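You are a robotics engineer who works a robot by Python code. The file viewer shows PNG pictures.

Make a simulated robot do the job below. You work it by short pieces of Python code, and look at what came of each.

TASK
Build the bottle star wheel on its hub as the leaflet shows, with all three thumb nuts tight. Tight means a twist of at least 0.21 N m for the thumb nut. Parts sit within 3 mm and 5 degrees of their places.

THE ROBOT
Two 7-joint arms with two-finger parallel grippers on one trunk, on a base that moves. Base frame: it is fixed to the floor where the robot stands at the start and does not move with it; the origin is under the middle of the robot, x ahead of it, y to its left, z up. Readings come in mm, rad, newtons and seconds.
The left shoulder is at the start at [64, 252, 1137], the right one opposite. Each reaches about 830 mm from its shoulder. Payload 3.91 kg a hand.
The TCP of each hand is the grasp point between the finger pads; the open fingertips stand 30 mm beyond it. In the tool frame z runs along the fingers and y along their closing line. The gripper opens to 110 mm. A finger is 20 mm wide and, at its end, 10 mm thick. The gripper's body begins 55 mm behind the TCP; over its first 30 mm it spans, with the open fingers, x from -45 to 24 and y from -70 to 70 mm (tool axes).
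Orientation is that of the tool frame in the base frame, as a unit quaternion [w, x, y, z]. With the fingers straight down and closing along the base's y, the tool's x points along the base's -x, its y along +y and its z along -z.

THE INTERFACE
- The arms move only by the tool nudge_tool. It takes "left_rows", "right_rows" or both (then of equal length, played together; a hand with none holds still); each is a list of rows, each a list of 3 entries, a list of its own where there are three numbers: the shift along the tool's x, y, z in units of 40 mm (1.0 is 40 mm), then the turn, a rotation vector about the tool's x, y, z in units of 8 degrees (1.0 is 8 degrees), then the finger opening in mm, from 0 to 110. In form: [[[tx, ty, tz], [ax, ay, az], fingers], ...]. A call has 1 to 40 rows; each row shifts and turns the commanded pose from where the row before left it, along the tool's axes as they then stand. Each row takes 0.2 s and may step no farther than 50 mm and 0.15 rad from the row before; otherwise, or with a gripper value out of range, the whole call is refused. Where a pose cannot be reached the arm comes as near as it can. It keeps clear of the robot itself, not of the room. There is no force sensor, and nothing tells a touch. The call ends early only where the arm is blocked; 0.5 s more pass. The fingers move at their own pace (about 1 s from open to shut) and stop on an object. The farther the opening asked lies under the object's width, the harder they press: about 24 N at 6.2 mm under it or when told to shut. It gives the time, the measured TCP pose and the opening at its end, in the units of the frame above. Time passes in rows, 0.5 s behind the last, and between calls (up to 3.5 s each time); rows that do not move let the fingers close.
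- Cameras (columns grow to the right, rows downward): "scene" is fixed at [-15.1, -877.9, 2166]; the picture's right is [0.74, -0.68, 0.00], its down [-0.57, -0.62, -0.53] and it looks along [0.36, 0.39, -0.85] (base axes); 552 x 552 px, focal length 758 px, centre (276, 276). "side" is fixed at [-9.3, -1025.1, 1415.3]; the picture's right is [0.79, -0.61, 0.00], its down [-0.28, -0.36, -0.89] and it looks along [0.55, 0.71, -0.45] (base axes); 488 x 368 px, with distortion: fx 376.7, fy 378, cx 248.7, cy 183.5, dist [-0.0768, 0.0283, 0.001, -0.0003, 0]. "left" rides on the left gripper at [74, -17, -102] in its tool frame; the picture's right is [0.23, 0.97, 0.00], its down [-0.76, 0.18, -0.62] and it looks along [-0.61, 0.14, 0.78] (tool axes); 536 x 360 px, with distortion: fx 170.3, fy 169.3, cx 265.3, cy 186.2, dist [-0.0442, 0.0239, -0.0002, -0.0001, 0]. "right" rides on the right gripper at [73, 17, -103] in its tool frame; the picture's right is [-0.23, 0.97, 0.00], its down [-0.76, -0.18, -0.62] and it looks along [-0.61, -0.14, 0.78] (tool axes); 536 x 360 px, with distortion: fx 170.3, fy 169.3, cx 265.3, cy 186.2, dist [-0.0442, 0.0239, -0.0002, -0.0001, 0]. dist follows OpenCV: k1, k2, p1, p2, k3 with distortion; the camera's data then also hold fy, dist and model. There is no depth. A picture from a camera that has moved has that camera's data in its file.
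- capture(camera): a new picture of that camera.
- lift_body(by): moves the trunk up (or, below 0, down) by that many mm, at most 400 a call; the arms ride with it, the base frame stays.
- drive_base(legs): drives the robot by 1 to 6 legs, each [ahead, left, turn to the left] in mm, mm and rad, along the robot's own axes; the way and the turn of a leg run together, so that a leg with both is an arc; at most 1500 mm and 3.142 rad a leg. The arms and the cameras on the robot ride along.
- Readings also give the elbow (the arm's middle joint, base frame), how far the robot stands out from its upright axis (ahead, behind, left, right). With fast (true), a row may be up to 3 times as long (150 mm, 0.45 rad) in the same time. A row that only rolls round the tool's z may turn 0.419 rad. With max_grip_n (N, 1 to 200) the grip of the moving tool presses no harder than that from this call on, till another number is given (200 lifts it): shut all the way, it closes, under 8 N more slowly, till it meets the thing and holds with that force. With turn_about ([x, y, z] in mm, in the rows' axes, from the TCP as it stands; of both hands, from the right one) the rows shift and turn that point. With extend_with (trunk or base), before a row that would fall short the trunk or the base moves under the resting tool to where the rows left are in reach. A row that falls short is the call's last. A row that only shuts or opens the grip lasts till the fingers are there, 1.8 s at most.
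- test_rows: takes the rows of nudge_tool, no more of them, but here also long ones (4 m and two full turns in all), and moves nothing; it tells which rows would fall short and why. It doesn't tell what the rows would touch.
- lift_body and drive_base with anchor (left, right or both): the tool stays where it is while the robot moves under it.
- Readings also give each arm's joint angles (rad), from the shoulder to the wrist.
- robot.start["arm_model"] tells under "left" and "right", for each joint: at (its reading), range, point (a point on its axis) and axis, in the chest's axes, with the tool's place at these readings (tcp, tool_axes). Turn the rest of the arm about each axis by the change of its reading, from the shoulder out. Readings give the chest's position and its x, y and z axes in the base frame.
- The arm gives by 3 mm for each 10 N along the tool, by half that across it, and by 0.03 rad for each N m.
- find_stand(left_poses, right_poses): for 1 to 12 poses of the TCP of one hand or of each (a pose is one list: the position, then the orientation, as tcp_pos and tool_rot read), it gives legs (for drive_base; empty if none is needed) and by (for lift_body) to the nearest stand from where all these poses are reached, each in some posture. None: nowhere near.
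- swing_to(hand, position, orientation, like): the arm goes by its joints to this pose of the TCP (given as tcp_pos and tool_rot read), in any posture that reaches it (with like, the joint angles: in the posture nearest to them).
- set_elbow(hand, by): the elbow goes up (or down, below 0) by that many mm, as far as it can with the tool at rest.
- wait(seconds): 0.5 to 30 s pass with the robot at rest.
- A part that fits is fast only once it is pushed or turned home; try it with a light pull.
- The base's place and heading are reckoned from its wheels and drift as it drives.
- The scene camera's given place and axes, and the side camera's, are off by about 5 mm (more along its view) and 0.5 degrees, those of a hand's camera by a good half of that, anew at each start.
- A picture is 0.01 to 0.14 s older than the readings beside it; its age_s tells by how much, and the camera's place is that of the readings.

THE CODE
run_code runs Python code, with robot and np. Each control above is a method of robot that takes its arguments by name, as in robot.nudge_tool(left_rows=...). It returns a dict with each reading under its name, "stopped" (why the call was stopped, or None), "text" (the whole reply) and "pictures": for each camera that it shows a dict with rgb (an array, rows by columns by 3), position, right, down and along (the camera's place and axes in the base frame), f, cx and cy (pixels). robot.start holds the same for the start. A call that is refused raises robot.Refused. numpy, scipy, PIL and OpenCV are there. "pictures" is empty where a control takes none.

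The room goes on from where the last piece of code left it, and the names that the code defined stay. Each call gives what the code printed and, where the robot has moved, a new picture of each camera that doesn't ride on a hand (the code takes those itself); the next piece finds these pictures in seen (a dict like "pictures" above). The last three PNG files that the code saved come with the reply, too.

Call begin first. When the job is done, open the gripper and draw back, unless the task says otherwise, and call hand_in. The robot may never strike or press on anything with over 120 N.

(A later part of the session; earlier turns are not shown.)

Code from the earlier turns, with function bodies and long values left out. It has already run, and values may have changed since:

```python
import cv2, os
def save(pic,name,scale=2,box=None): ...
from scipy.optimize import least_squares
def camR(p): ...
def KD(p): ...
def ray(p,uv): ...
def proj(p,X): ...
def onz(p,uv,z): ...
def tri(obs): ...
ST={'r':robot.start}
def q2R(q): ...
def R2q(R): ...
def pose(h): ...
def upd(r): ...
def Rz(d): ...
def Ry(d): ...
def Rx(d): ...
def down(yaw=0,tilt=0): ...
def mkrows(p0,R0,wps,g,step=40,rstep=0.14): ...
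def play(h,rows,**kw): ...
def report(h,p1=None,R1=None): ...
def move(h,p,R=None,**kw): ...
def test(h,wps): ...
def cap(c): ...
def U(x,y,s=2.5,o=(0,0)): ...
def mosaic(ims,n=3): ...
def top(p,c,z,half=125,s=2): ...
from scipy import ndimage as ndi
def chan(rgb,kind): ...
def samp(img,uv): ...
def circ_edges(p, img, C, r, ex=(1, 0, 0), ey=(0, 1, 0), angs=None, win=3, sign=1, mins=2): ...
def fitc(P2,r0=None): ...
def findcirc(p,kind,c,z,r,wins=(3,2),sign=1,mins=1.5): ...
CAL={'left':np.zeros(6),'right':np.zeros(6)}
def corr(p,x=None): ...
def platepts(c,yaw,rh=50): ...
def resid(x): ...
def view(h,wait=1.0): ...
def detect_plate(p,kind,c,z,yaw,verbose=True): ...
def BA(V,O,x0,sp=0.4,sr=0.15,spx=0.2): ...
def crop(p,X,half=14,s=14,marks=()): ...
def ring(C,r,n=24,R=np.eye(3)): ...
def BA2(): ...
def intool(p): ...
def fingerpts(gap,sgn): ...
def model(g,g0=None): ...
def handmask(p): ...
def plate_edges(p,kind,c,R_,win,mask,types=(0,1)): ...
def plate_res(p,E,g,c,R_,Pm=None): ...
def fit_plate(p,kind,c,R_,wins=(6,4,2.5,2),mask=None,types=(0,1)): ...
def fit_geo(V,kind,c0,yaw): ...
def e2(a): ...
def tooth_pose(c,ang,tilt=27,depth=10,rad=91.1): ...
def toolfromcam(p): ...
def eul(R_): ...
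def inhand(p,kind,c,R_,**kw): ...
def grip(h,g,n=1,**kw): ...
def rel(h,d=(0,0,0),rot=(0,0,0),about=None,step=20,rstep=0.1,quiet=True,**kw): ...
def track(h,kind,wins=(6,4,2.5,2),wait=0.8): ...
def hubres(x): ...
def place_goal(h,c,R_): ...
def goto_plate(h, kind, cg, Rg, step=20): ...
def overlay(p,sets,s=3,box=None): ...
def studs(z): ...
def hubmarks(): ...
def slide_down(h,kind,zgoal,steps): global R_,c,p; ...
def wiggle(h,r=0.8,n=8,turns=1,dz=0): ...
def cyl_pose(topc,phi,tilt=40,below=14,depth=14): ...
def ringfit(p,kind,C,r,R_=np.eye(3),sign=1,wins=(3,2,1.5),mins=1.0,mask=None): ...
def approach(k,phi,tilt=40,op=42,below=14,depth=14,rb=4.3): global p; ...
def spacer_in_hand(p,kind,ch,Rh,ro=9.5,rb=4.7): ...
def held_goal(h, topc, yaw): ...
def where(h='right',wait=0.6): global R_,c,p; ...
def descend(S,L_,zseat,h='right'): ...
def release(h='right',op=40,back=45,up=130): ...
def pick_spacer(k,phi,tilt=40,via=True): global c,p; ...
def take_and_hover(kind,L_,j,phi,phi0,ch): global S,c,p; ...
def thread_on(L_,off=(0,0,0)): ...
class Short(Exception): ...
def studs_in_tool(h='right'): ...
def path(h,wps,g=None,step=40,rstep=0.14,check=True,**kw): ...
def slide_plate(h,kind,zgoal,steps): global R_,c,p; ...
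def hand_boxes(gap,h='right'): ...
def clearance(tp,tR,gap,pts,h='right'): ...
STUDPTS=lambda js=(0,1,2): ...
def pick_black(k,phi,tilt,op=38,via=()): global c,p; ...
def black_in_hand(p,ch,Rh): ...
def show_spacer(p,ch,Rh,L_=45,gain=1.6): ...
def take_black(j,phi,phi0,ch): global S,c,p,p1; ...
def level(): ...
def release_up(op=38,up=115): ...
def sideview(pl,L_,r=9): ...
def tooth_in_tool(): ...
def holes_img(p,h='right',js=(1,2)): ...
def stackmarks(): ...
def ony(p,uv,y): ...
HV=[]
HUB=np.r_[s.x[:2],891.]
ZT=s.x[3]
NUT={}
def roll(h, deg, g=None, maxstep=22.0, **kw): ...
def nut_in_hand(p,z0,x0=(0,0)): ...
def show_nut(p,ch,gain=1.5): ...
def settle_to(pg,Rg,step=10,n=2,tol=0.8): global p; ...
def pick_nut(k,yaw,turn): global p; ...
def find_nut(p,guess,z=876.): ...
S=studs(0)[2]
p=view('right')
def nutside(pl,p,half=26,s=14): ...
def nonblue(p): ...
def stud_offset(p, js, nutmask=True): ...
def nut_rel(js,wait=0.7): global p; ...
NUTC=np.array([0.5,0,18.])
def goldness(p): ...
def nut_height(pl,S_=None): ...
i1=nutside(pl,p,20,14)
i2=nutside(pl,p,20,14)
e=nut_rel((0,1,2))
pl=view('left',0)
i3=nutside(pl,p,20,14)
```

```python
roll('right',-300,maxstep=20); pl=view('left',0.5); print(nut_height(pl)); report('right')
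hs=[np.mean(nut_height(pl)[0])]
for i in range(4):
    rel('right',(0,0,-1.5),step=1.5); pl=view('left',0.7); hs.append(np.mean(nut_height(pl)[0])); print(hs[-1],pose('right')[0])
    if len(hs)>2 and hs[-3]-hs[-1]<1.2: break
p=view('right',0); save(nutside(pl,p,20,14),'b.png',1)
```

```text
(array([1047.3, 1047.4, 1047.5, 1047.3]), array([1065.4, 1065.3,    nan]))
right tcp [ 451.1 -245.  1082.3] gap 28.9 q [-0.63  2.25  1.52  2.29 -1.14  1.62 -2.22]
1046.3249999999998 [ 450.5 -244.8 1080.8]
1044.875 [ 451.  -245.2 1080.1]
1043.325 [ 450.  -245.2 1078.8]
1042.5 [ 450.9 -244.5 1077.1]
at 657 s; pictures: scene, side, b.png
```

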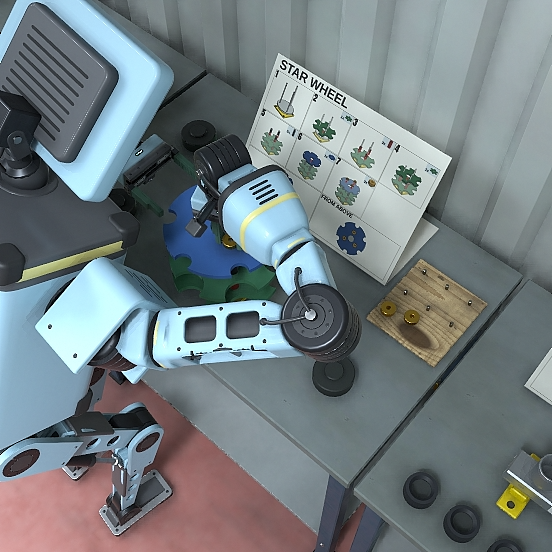

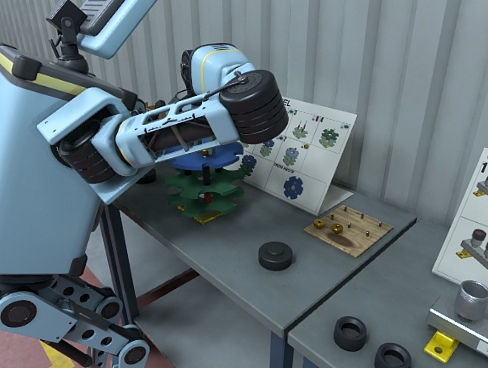

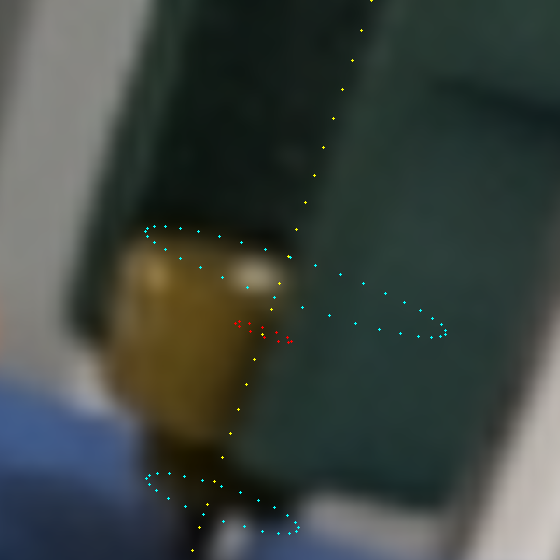

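```python
for i in range(5):
    rel('right',(0,0,-1.5),step=1.5); pl=view('left',0.7); hs.append(np.mean(nut_height(pl)[0])); p=view('right',0); print(hs[-1],pose('right')[0],toolfromcam(p)[0],ST['r']['chest position'])
    if hs[-3]-hs[-1]<1.2: break
save(nutside(pl,p,26,14),'b.png',1); save(show_nut(p,[0,0,18.]),'a.png',1)
```

```text
1041.825 [ 450.2 -243.8 1076.6] [ 451.01 -245.71 1076.54] [146.2, -52.8, 1149.3]
1041.25 [ 450.2 -243.8 1076.6] [ 450.93 -245.71 1076.53] [144.4, -52.2, 1151.4]
1041.25 [ 450.1 -243.8 1076.6] [ 450.23 -244.73 1075.74] [144.1, -52.2, 1151.4]
at 660 s; pictures: scene, side, b.png, a.png
```

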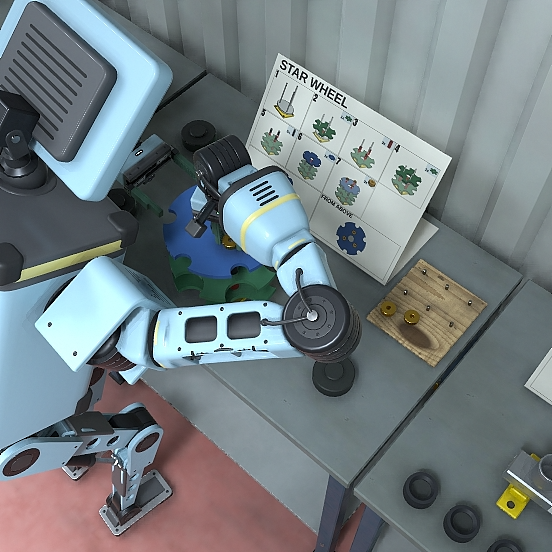

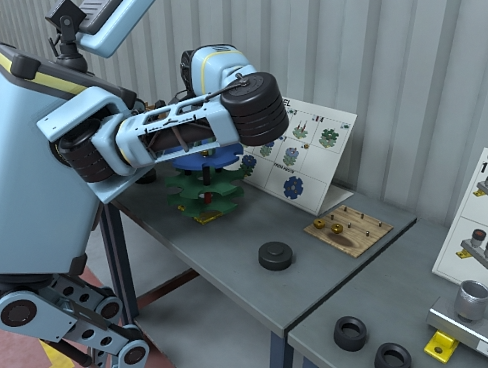

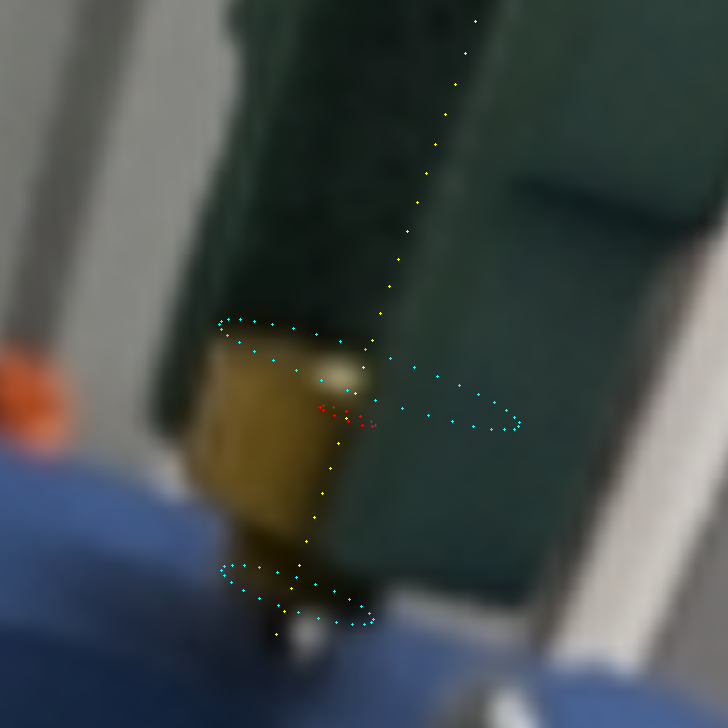

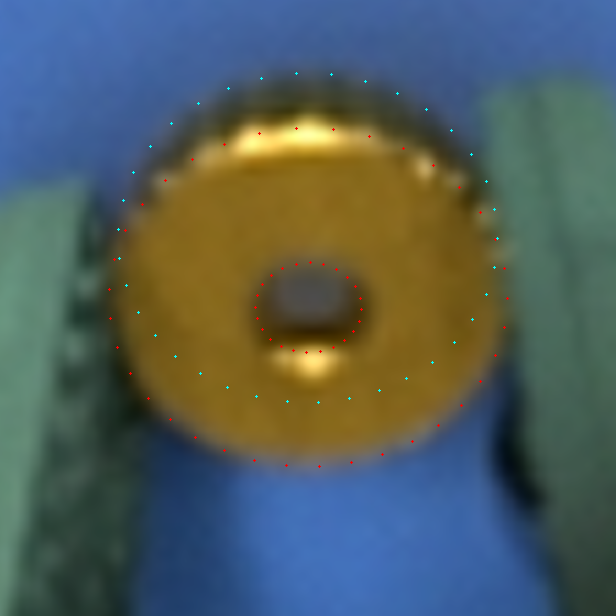

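```python
rel('right',(0,0,1)); 
def status():
    global p,pl
    p=view('right',0.6); pl=view('left',0); tp,tR=toolfromcam(p); b,t_=nut_height(pl)
    print(f"t {ST['r']['time']} tcp {p['tp']} cam {tp} bottom {b} q7 {ST['r']['right_joint angles'][6]} chest z {ST['r']['chest position'][2]} gap {p['gap']}")
status(); ims=[nutside(pl,p,20,12)]; im2=[show_nut(p,[0,0,18.])]
for d in (150,150):
    roll('right',d,maxstep=12); status(); ims.append(nutside(pl,p,20,12)); im2.append(show_nut(p,[0,0,18.]))
save(np.hstack(ims),'b.png',1); save(np.hstack(im2),'a.png',0.8)
```

```text
t 661.0 tcp [ 450.2 -243.8 1076.6] cam [ 450.22 -244.76 1075.73] bottom [1041.4 1040.6 1040.7 1040.6] q7 -2.206 chest z 1151.4 gap 28.9
t 664.6 tcp [ 450.5 -244.5 1076.4] cam [ 450.28 -243.86 1076.65] bottom [1040.9 1039.9 1040.7 1040.8] q7 0.326 chest z 1147.9 gap 28.9
t 668.2 tcp [ 450.9 -245.1 1073.7] cam [ 450.81 -245.5  1074.01] bottom [1044.5 1039.6 1040.1 1040.4] q7 2.777 chest z 1147.9 gap 28.9
at 668 s; pictures: scene, side, b.png, a.png
```

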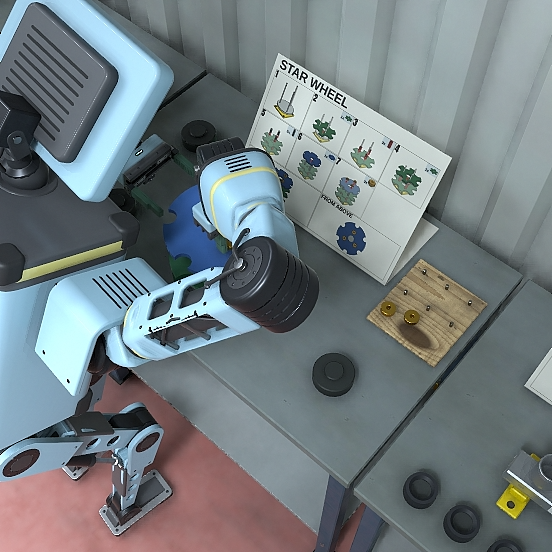

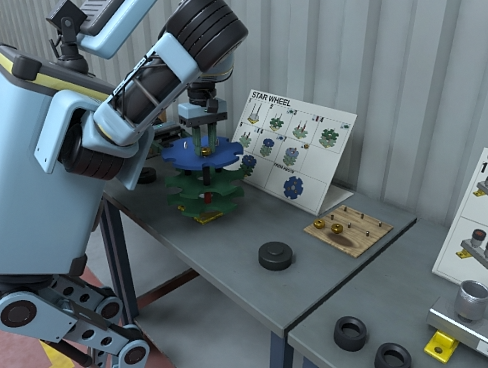

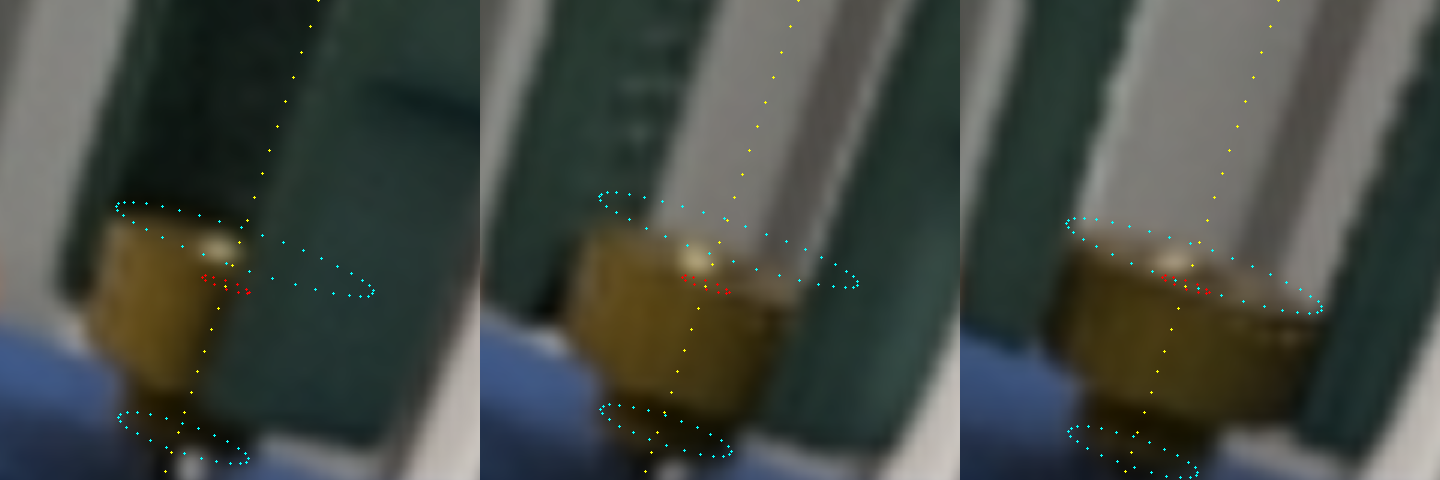

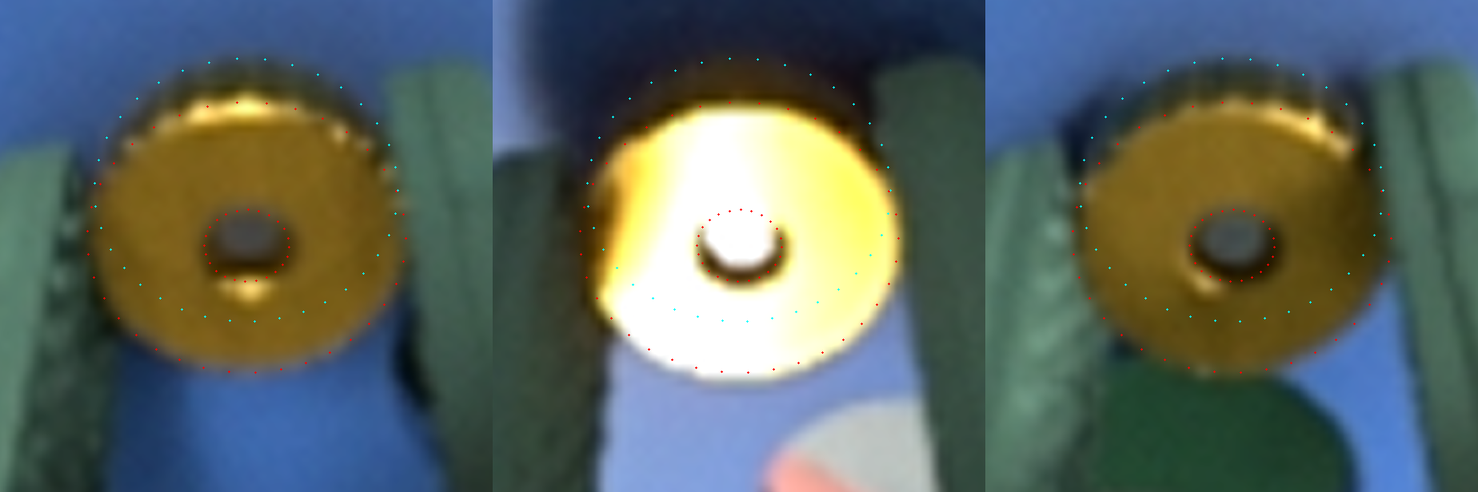

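```python
def img_yaw(pa,pb):
    # turn of the hand about the vertical between two pictures (deg, + is anticlockwise), from the blue plate
    ys=[]
    for q in (pa,pb):
        qq=corr(dict(pa,rgb=q['rgb'],gap=46.)); ys.append(eul(fit_plate(qq,'blue',[HUB[0]-0.7,HUB[1],1036.],Rz(6.3),wins=(4,2.5,2),types=(0,))[1])[2])
    return ys[0]-ys[1]
def let_go():
    global p,pl
    pa=view('right',0.8); qa=ST['r']['right_joint angles'][6]; grip('right',44); p=view('right',0.8); pl=view('left',0); qb=ST['r']['right_joint angles'][6]
    print(f"  released: spring-back (clockwise) {-img_yaw(pa,p):.2f} deg, q7 {qa}->{qb}; tcp {toolfromcam(p)[0]} nut {nut_height(pl)}")
def stroke(zt,force,deg=300,step=14):
    global p
    roll('right',-deg,g=44,maxstep=23); p=view('right',0.6); tp,tR=toolfromcam(p); tp=0.6*tp+0.4*p['tp']
    d=np.r_[0.6*(S-tp)[:2],zt-tp[2]]; rel('right',d,step=3)
    grip('right',33,max_grip_n=force); r=grip('right',0,max_grip_n=force); upd(robot.wait(seconds=0.6)); assert 26<ST['r']['right_finger_gap']<31.5
    roll('right',deg,maxstep=step); let_go()
let_go(); ims=[nutside(pl,p,20,10)]; im2=[show_nut(p,[0,0,18.])]
for zt in (1073.5,1072.5):
    stroke(zt,12); ims.append(nutside(pl,p,20,10)); im2.append(show_nut(p,[0,0,18.]))
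save(np.hstack(ims),'b.png',1); save(np.hstack(im2),'a.png',0.8)
```

```text
gap 43.9
  released: spring-back (clockwise) -0.27 deg, q7 2.777->2.779; tcp [ 450.17 -246.33 1072.05] nut (array([1042.1, 1038.9, 1039.5, 1039.1]), array([1051.9, 1040.6, 1052.1]))
gap 32.6
gap 28.0
gap 44.6
  released: spring-back (clockwise) -0.16 deg, q7 2.779->2.773; tcp [ 450.47 -245.31 1073.5 ] nut (array([1043.4, 1038.7, 1038.3, 1038.4]), array([1051. , 1039.5, 1051. ]))
gap 34.5
gap 29.2
gap 43.9
  released: spring-back (clockwise) 0.20 deg, q7 2.798->2.796; tcp [ 449.12 -245.01 1073.19] nut (array([1042.4, 1039.7, 1036.8, 1036.9]), array([1049.8, 1049.4, 1049.8]))
at 698 s; pictures: scene, side, b.png, a.png
```

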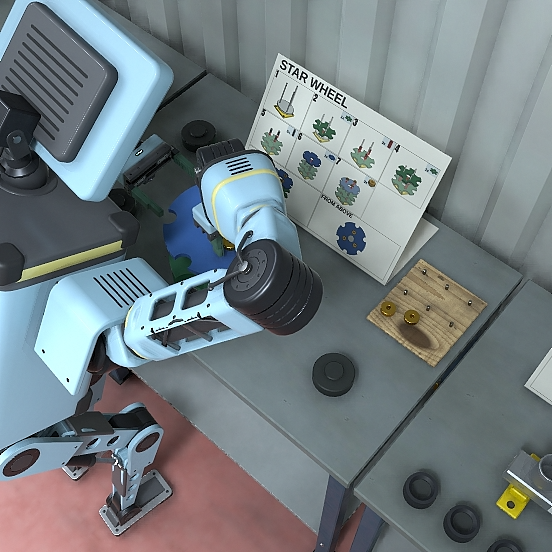

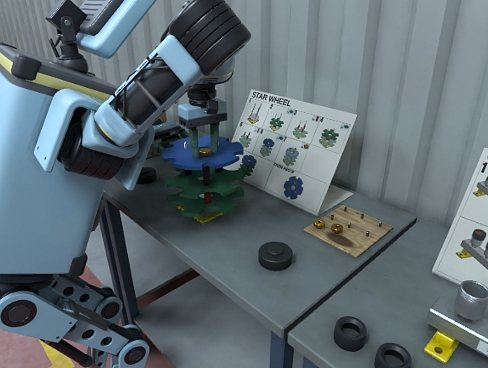

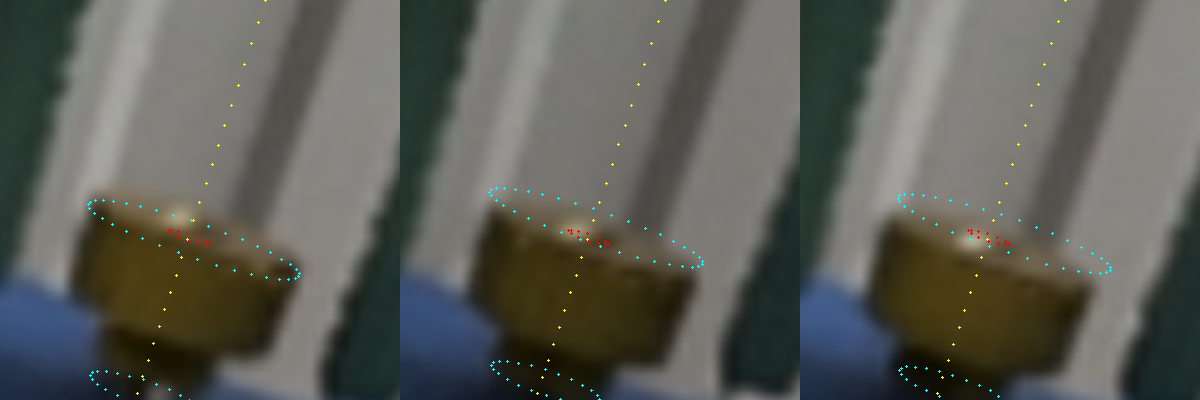

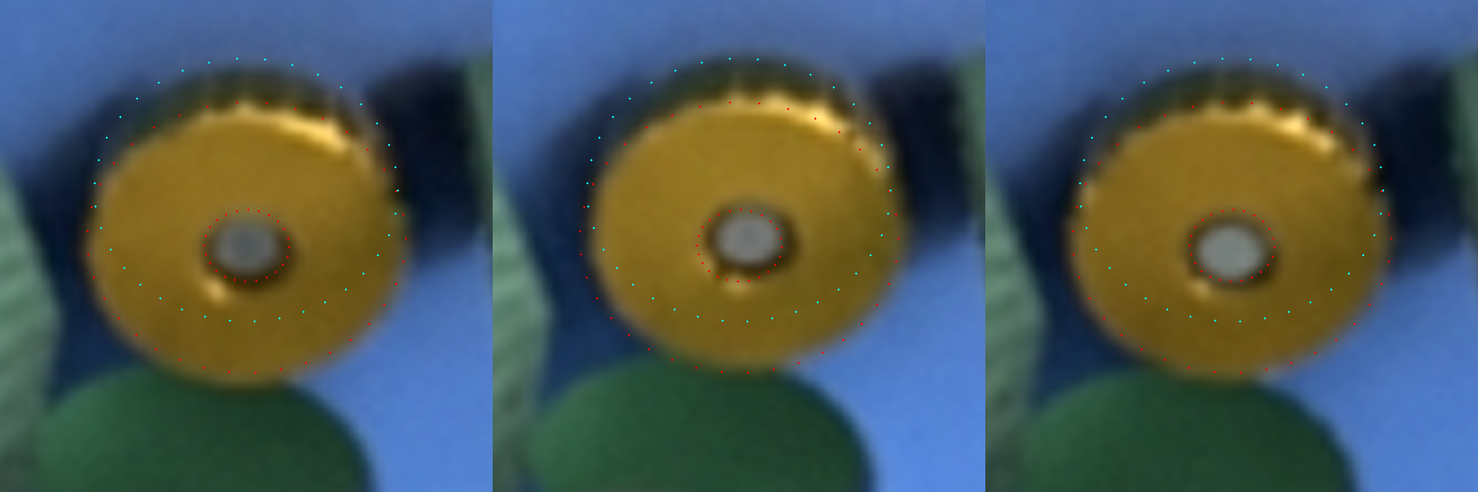

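```python
def flow_pose(pa,pb):
    # small camera motion between two pictures, from tracked points on things of known height
    qa=corr(pa); g0=cv2.cvtColor(pa['rgb'],cv2.COLOR_RGB2GRAY); g1=cv2.cvtColor(pb['rgb'],cv2.COLOR_RGB2GRAY)
    m=cv2.dilate(handmask(pa)|handmask(pb),np.ones((15,15),np.uint8)); m[:8]=1; m[:,:8]=1; m[:,-8:]=1
    u0=cv2.goodFeaturesToTrack(g0,300,0.01,5,mask=(1-m)*255); u1,st,_=cv2.calcOpticalFlowPyrLK(g0,g1,u0,None,winSize=(15,15),maxLevel=2)
    ok=st.ravel()==1; u0=u0[ok,0].astype(float);u1=u1[ok,0].astype(float); d=ray(qa,u0); k=d[:,2]<-0.15; u0,u1=u0[k],u1[k]
    Xp=onz(qa,u0,1036.); Xt=onz(qa,u0,850.); Xf=onz(qa,u0,0.)
    onp=np.linalg.norm(Xp[:,:2]-HUB[:2],axis=1)<114; ont=(Xt[:,0]>283-0.1*Xt[:,1])
    X=np.where(onp[:,None],Xp,np.where(ont[:,None],Xt,Xf))
    s=least_squares(lambda x:(proj(corr(pa,CAL['right']+x),X)-u1).ravel(),np.zeros(6),loss='cauchy',f_scale=0.15)
    return camR(pa).T@s.x[3:],len(X)
def let_go():
    global p,pl
    pa=view('right',0.8); qa=ST['r']['right_joint angles'][6]; grip('right',44); p=view('right',0.8); pl=view('left',0); qb=ST['r']['right_joint angles'][6]
    rv,n=flow_pose(pa,p); b,t_=nut_height(pl)
    print(f"  released: spring-back (clockwise) {-rv[2]:.2f} deg ({n} pts), q7 {qa}->{qb}; tcp {toolfromcam(p)[0]} nut top {t_} bottom {b}")
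    return -rv[2]
ims=[];im2=[]
for zt in (1071.8,1071.2,1071):
    stroke(zt,12); ims.append(nutside(pl,p,20,10)); im2.append(show_nut(p,[0,0,18.]))
save(np.hstack(ims),'b.png',1); save(np.hstack(im2),'a.png',0.8)
```

```text
gap 34.4
gap 29.4
gap 44.1
  released: spring-back (clockwise) -0.04 deg (223 pts), q7 2.8->2.796; tcp [ 450.27 -245.05 1072.25] nut top [1048.1 1048.3 1048.8] bottom [1038.6 1037.8 1036.7 1036.3]
gap 35.3
gap 27.8
gap 44.4
  released: spring-back (clockwise) 0.27 deg (217 pts), q7 2.796->2.8; tcp [ 451.57 -246.31 1071.32] nut top [1047.7 1047.3 1047.8] bottom [1038.  1034.7 1036.2 1036.2]
gap 34.5
gap 29.5
gap 43.9
  released: spring-back (clockwise) -0.00 deg (215 pts), q7 2.84->2.841; tcp [ 450.97 -245.62 1071.1 ] nut top [1047.5 1047.2 1047.8] bottom [1036.8 1036.2 1036.1 1036. ]
at 741 s; pictures: scene, side, b.png, a.png
```

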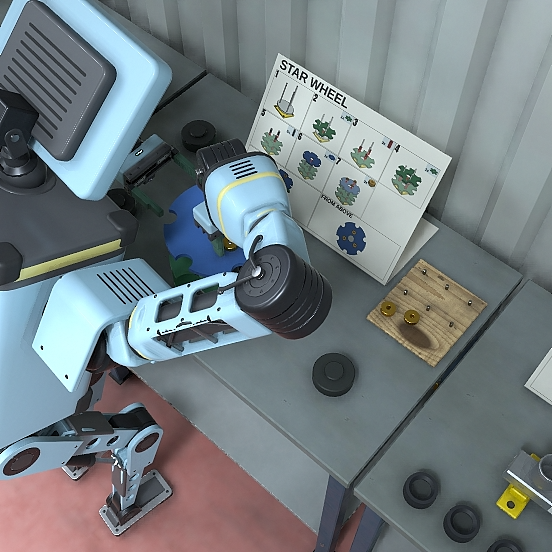

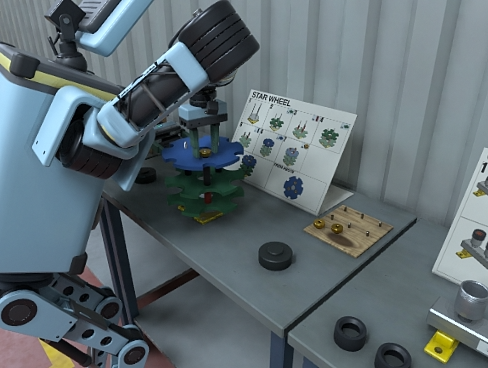

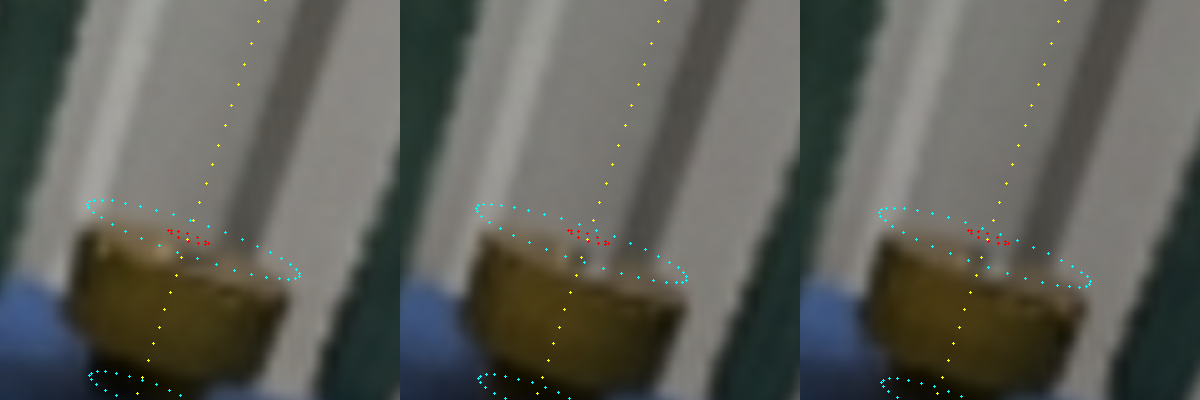

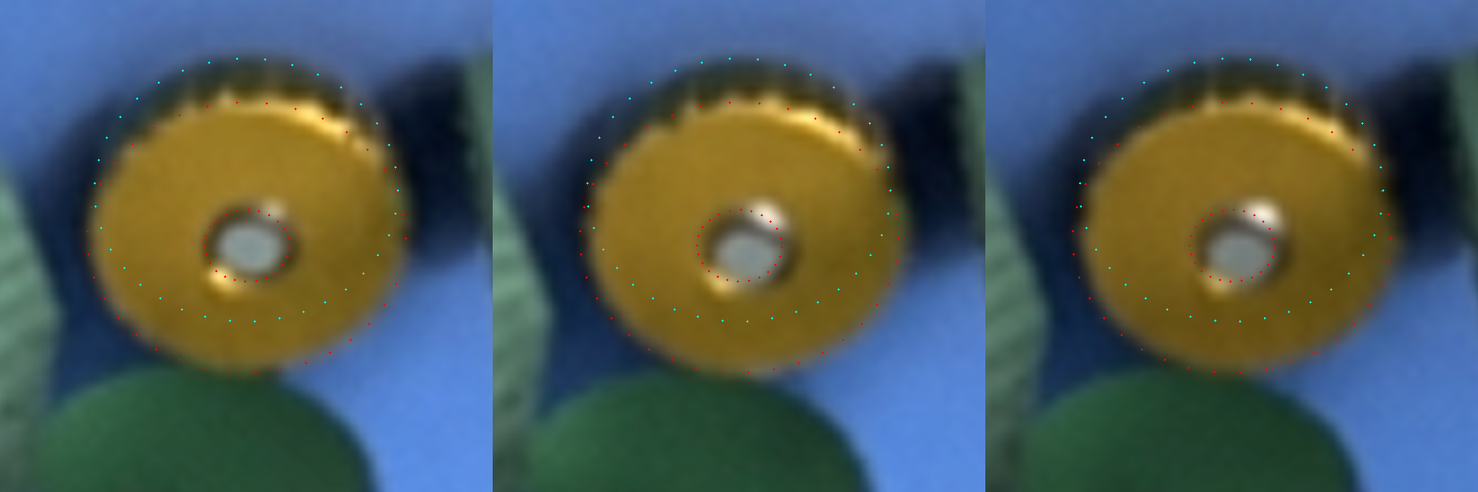

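```python
status()
save(p['rgb'],'r.png') if False else None
from PIL import Image
Image.fromarray(p['rgb']).resize((1072,720),Image.BICUBIC).save('r.png')
Image.fromarray(pl['rgb']).resize((1072,720),Image.BICUBIC).save('l.png')
Image.fromarray(nutside(pl,p)).save('n.png')
```

```text
t 741.6 tcp [ 450.6 -245.3 1070.5] cam [ 450.98 -245.61 1071.11] bottom [1036.9 1036.5 1036.  1036. ] q7 2.841 chest z 1153.0 gap 43.9
at 742 s; pictures: scene, side, r.png, l.png, n.png
```

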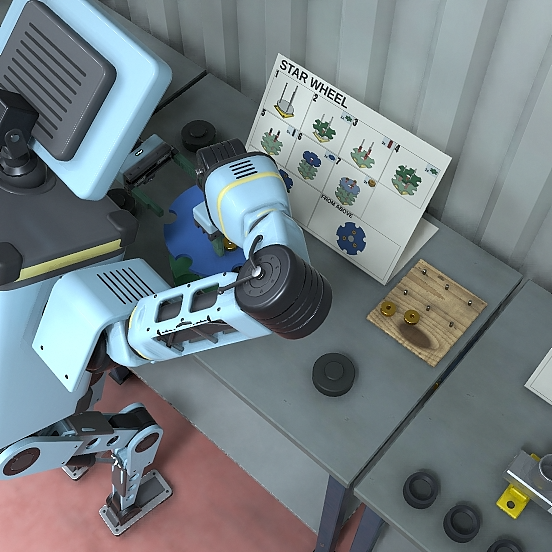

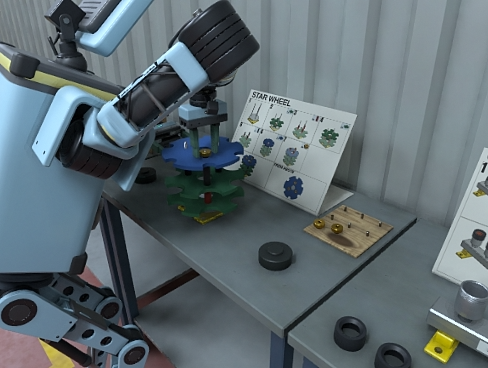

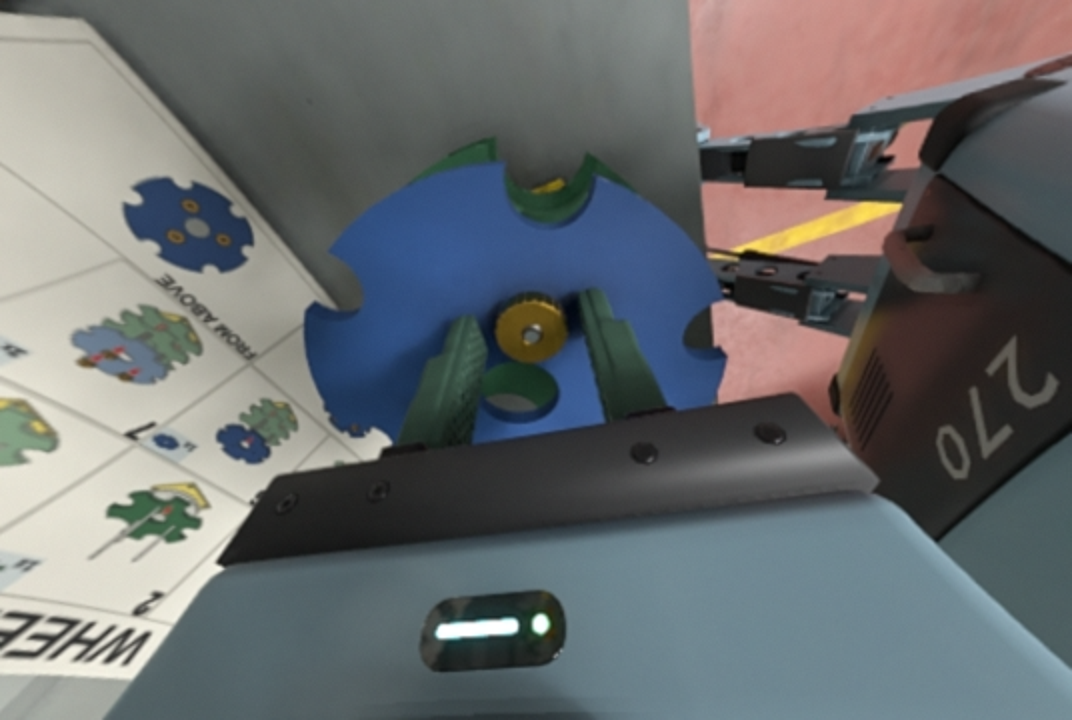

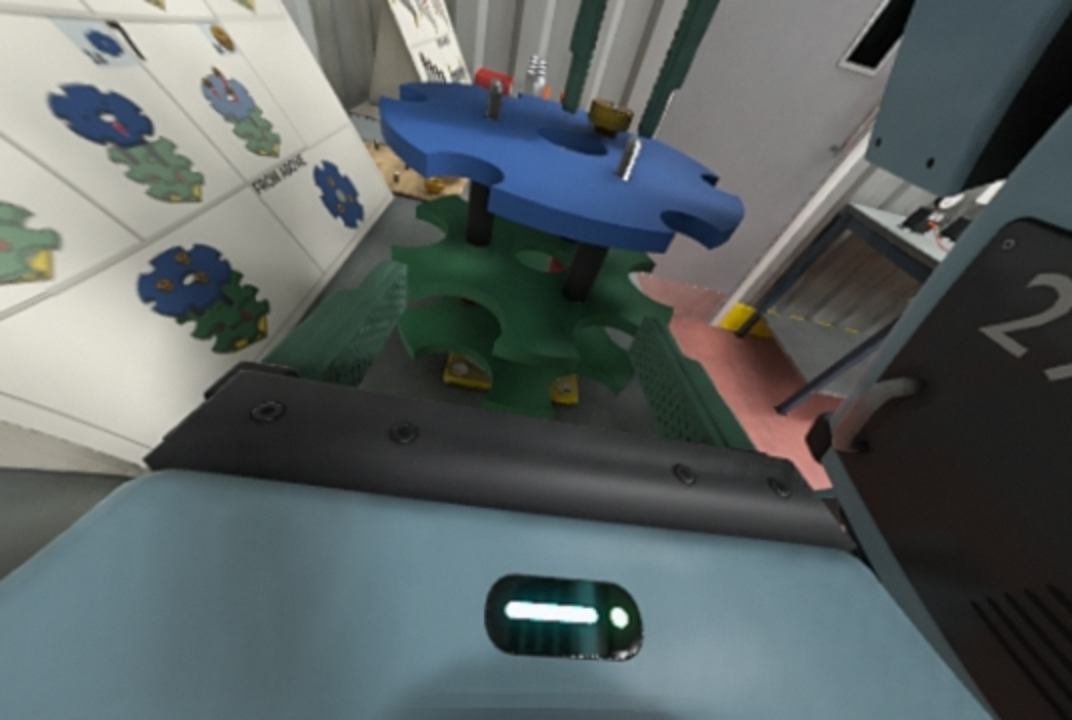

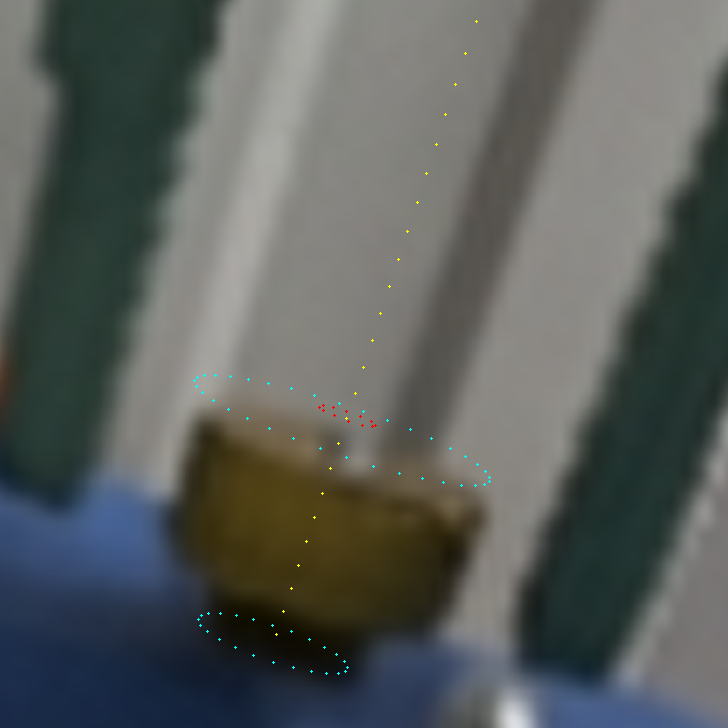

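```python
roll('right',-200,g=44,maxstep=23); p=view('right',0.6); tp,tR=toolfromcam(p); tp=0.6*tp+0.4*p['tp']
d=np.r_[0.6*(S-tp)[:2],1071-tp[2]]; print(d); rel('right',d,step=3)
grip('right',33,max_grip_n=200); p0=view('right',0.6)
r=grip('right',0,max_grip_n=200); p1=view('right',0.8); print(ST['r']['right_finger_gap'],ST['r']['right_joint angles'], flow_pose(p0,p1))
log=[]; ps=[p1]
for i in range(5):
    roll('right',3,maxstep=1.5); pp=view('right',0.5); rv,n=flow_pose(ps[-1],pp); ps.append(pp)
    print(i,ST['r']['right_joint angles'][6],rv,n,ST['r']['right_finger_gap'])
p=pp
Image.fromarray(mosaic([show_nut(x,[0,0,18.]) for x in (ps[0],ps[-1])],2)).save('n.png')
```

```text
[-0.34  0.13 -2.72]
gap 32.7
gap 29.0
29.0 [-0.562, 2.257, 1.363, 2.309, -1.159, 1.51, -0.499] (array([-0.06,  0.06,  0.  ]), 129)
0 -0.452 [ 0.04 -0.14 -2.63] 127 29.0
1 -0.403 [ 0.01 -0.16 -2.97] 123 29.0
2 -0.342 [-0.04 -0.16 -3.23] 130 29.0
3 -0.297 [-0.05 -0.15 -2.68] 139 29.0
4 -0.246 [-0.04 -0.13 -2.89] 129 29.0
at 754 s; pictures: scene, side, n.png
```

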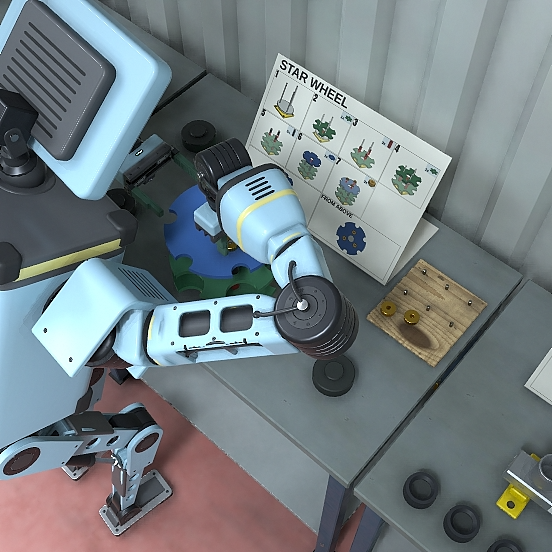

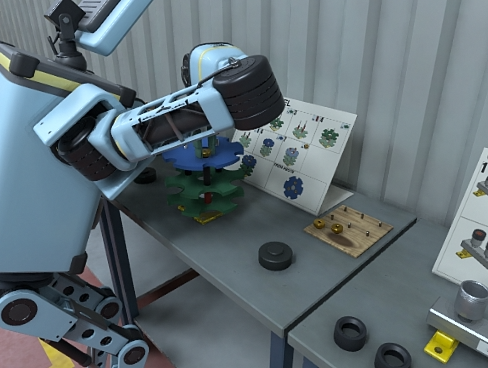

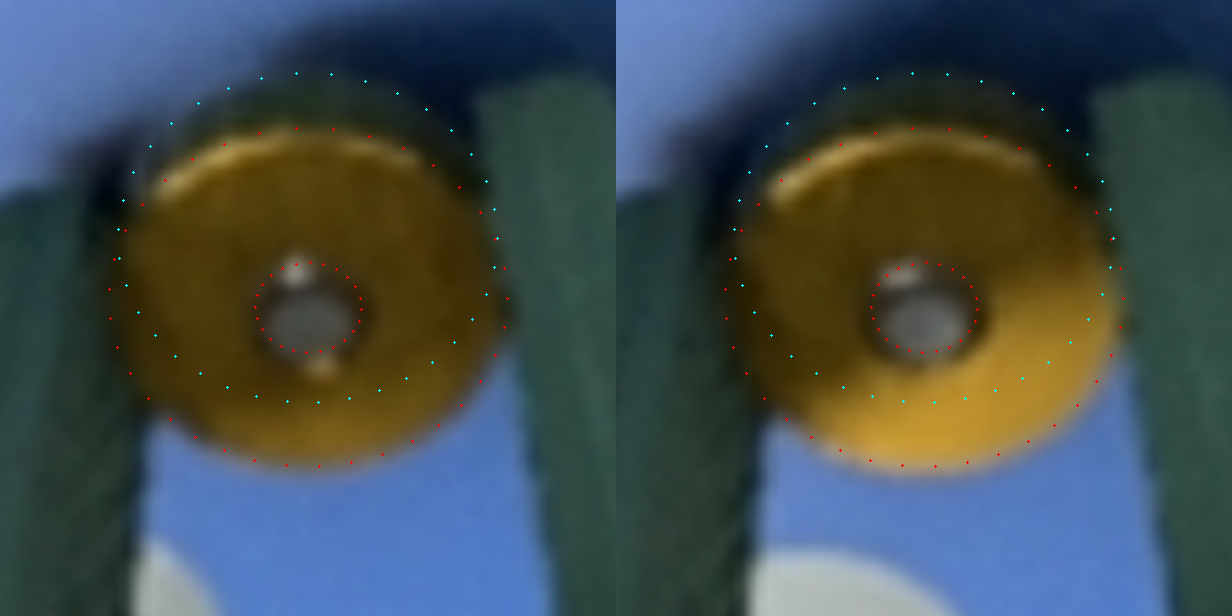

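```python
pl0=view('left',0)
for i in range(6):
    roll('right',15,maxstep=5); pp=view('right',0.3); ps.append(pp); pl=view('left',0)
    print(i,ST['r']['right_joint angles'],ST['r']['right_finger_gap'],toolfromcam(pp)[0],nut_height(pl))
sb=let_go()
Image.fromarray(mosaic([show_nut(x,[0,0,18.]) for x in (ps[-6],ps[-4],ps[-2],p)],2)).save('n.png')
Image.fromarray(nutside(pl,p)).save('l.png')
```

```text
Traceback (most recent call last):
  File "code95", line 3, in <module>
    roll('right',15,maxstep=5); pp=view('right',0.3); ps.append(pp); pl=view('left',0)
                                   ~~~~^^^^^^^^^^^^^
  File "code11", line 4, in view
    if wait: upd(robot.wait(seconds=wait))
                 ~~~~~~~~~~^^^^^^^^^^^^^^
Refused: 0.3 is not a number from 0.5 to 30
at 755 s; pictures: scene, side
```

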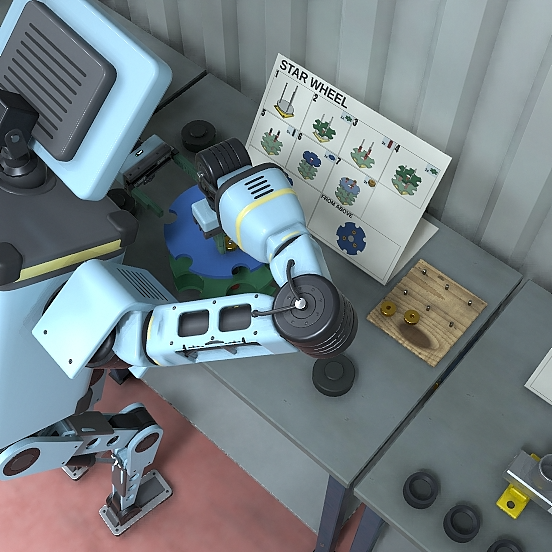

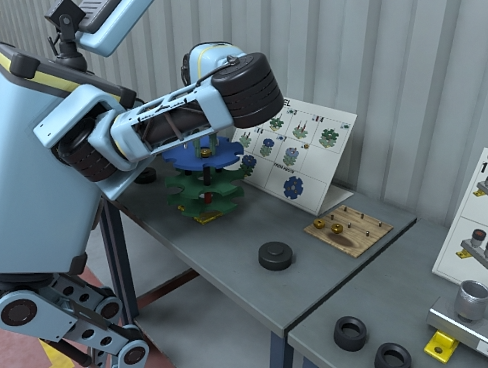

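```python
for i in range(5):
    roll('right',15,maxstep=5); pp=view('right',0.5); ps.append(pp); pl=view('left',0)
    print(i,ST['r']['right_joint angles'],ST['r']['right_finger_gap'],toolfromcam(pp)[0],nut_height(pl))
sb=let_go()
Image.fromarray(mosaic([show_nut(x,[0,0,18.]) for x in (ps[-5],ps[-3],ps[-1],p)],2)).save('n.png')
Image.fromarray(nutside(pl,p)).save('l.png')
```

```text
0 [-0.473, 2.271, 1.272, 2.309, -1.131, 1.461, 0.26] 27.2 [ 451.16 -243.66 1068.7 ] (array([1036.4, 1036. , 1036. , 1035.8]), array([1047.5, 1046.9, 1047.6]))
1 [-0.469, 2.274, 1.253, 2.311, -1.136, 1.445, 0.517] 29.0 [ 450.54 -245.61 1068.48] (array([1036.3, 1036.4, 1035.7, 1035.8]), array([1051.4, 1046.9, 1046.7]))
2 [-0.442, 2.279, 1.227, 2.311, -1.124, 1.431, 0.777] 29.0 [ 451.27 -245.23 1067.33] (array([1036. , 1036.1, 1031.4, 1031.4]), array([1052.7, 1047. ,    nan]))
3 [-0.401, 2.288, 1.182, 2.309, -1.112, 1.403, 1.016] 27.3 [ 450.53 -246.04 1069.03] (array([1035.9, 1035.4, 1031.4, 1031.4]), array([1052.6,    nan,    nan]))
4 [-0.379, 2.297, 1.154, 2.311, -1.11, 1.386, 1.274] 28.7 [ 450.86 -245.15 1068.92] (array([1031.4, 1031.4, 1031.4, 1031.4]), array([nan, nan, nan]))
gap 44.0
  released: spring-back (clockwise) 0.50 deg (74 pts), q7 1.274->1.283; tcp [ 451.13 -245.07 1068.96] nut top [nan nan nan] bottom [1048.4 1030.7 1030.  1030. ]
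at 764 s; pictures: scene, side, n.png, l.png
```

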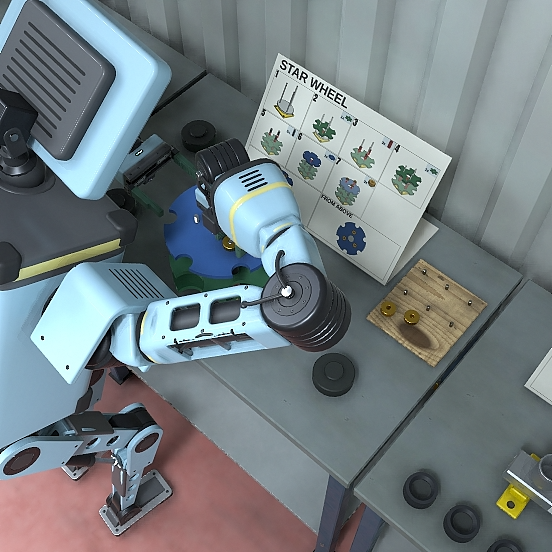

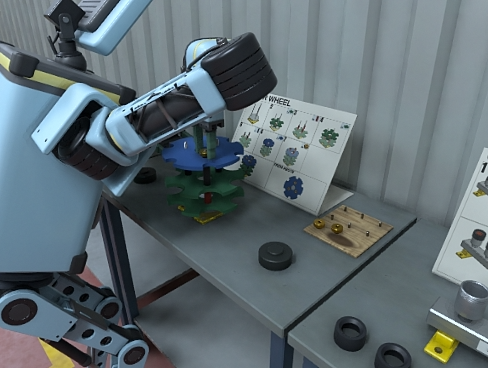

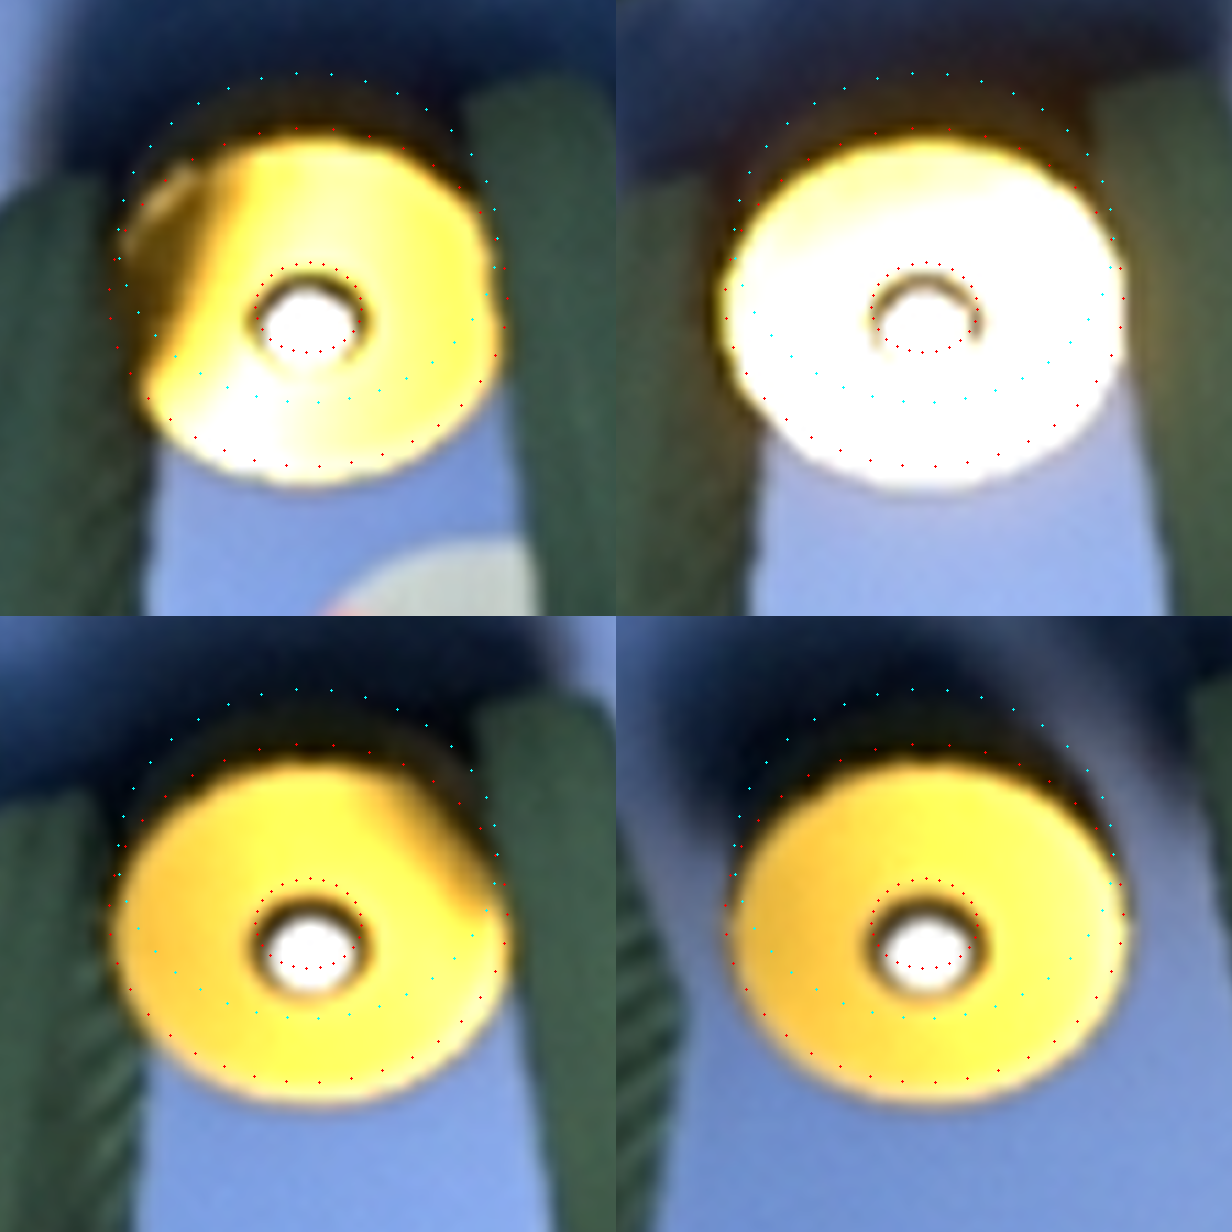

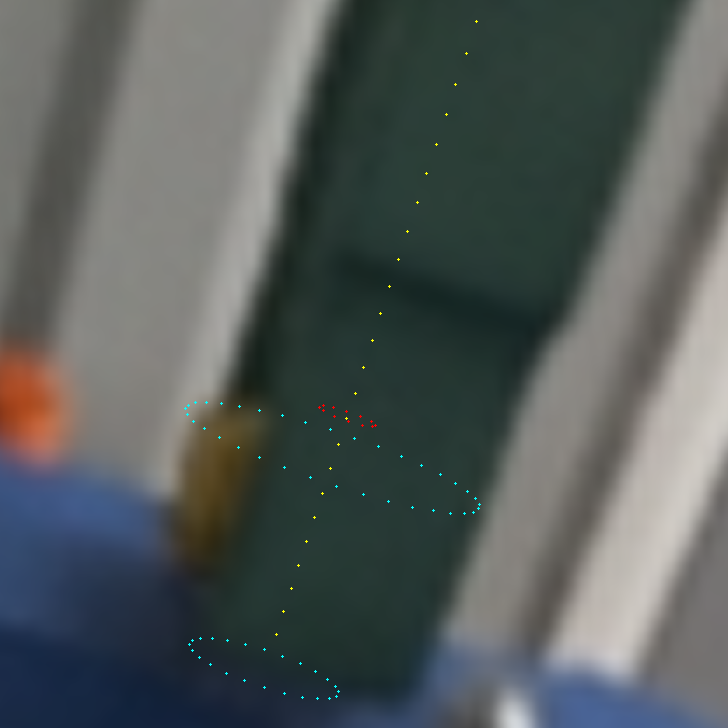

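```python
print(NUT)
rel('right',(0,0,56),step=14)
report('right'); tp,tR=pose('right'); print('yaw',np.degrees(np.arctan2(-tR[1,0],-tR[0,0])))
p=view('right',0.6); save(p,'r.png'); pl=view('left',0); Image.fromarray(nutside(pl,p)).save('l.png'); print(nut_height(pl))
```

```text
{'n0': array([ 649.44, -475.31,  875.67]), 'n1': array([ 669.31, -519.52,  875.85]), 'n2': array([ 666.22, -589.07,  875.89])}
right tcp [ 449.9 -243.6 1124.4] gap 44.0 q [-0.29  2.3   1.23  2.22 -0.97  1.5   1.23]
yaw -177.70846516361794
(array([1037.1, 1036.7, 1036.3, 1037.4]), array([1047.2, 1047.1, 1046.1]))
at 766 s; pictures: scene, side, r.png, l.png
```

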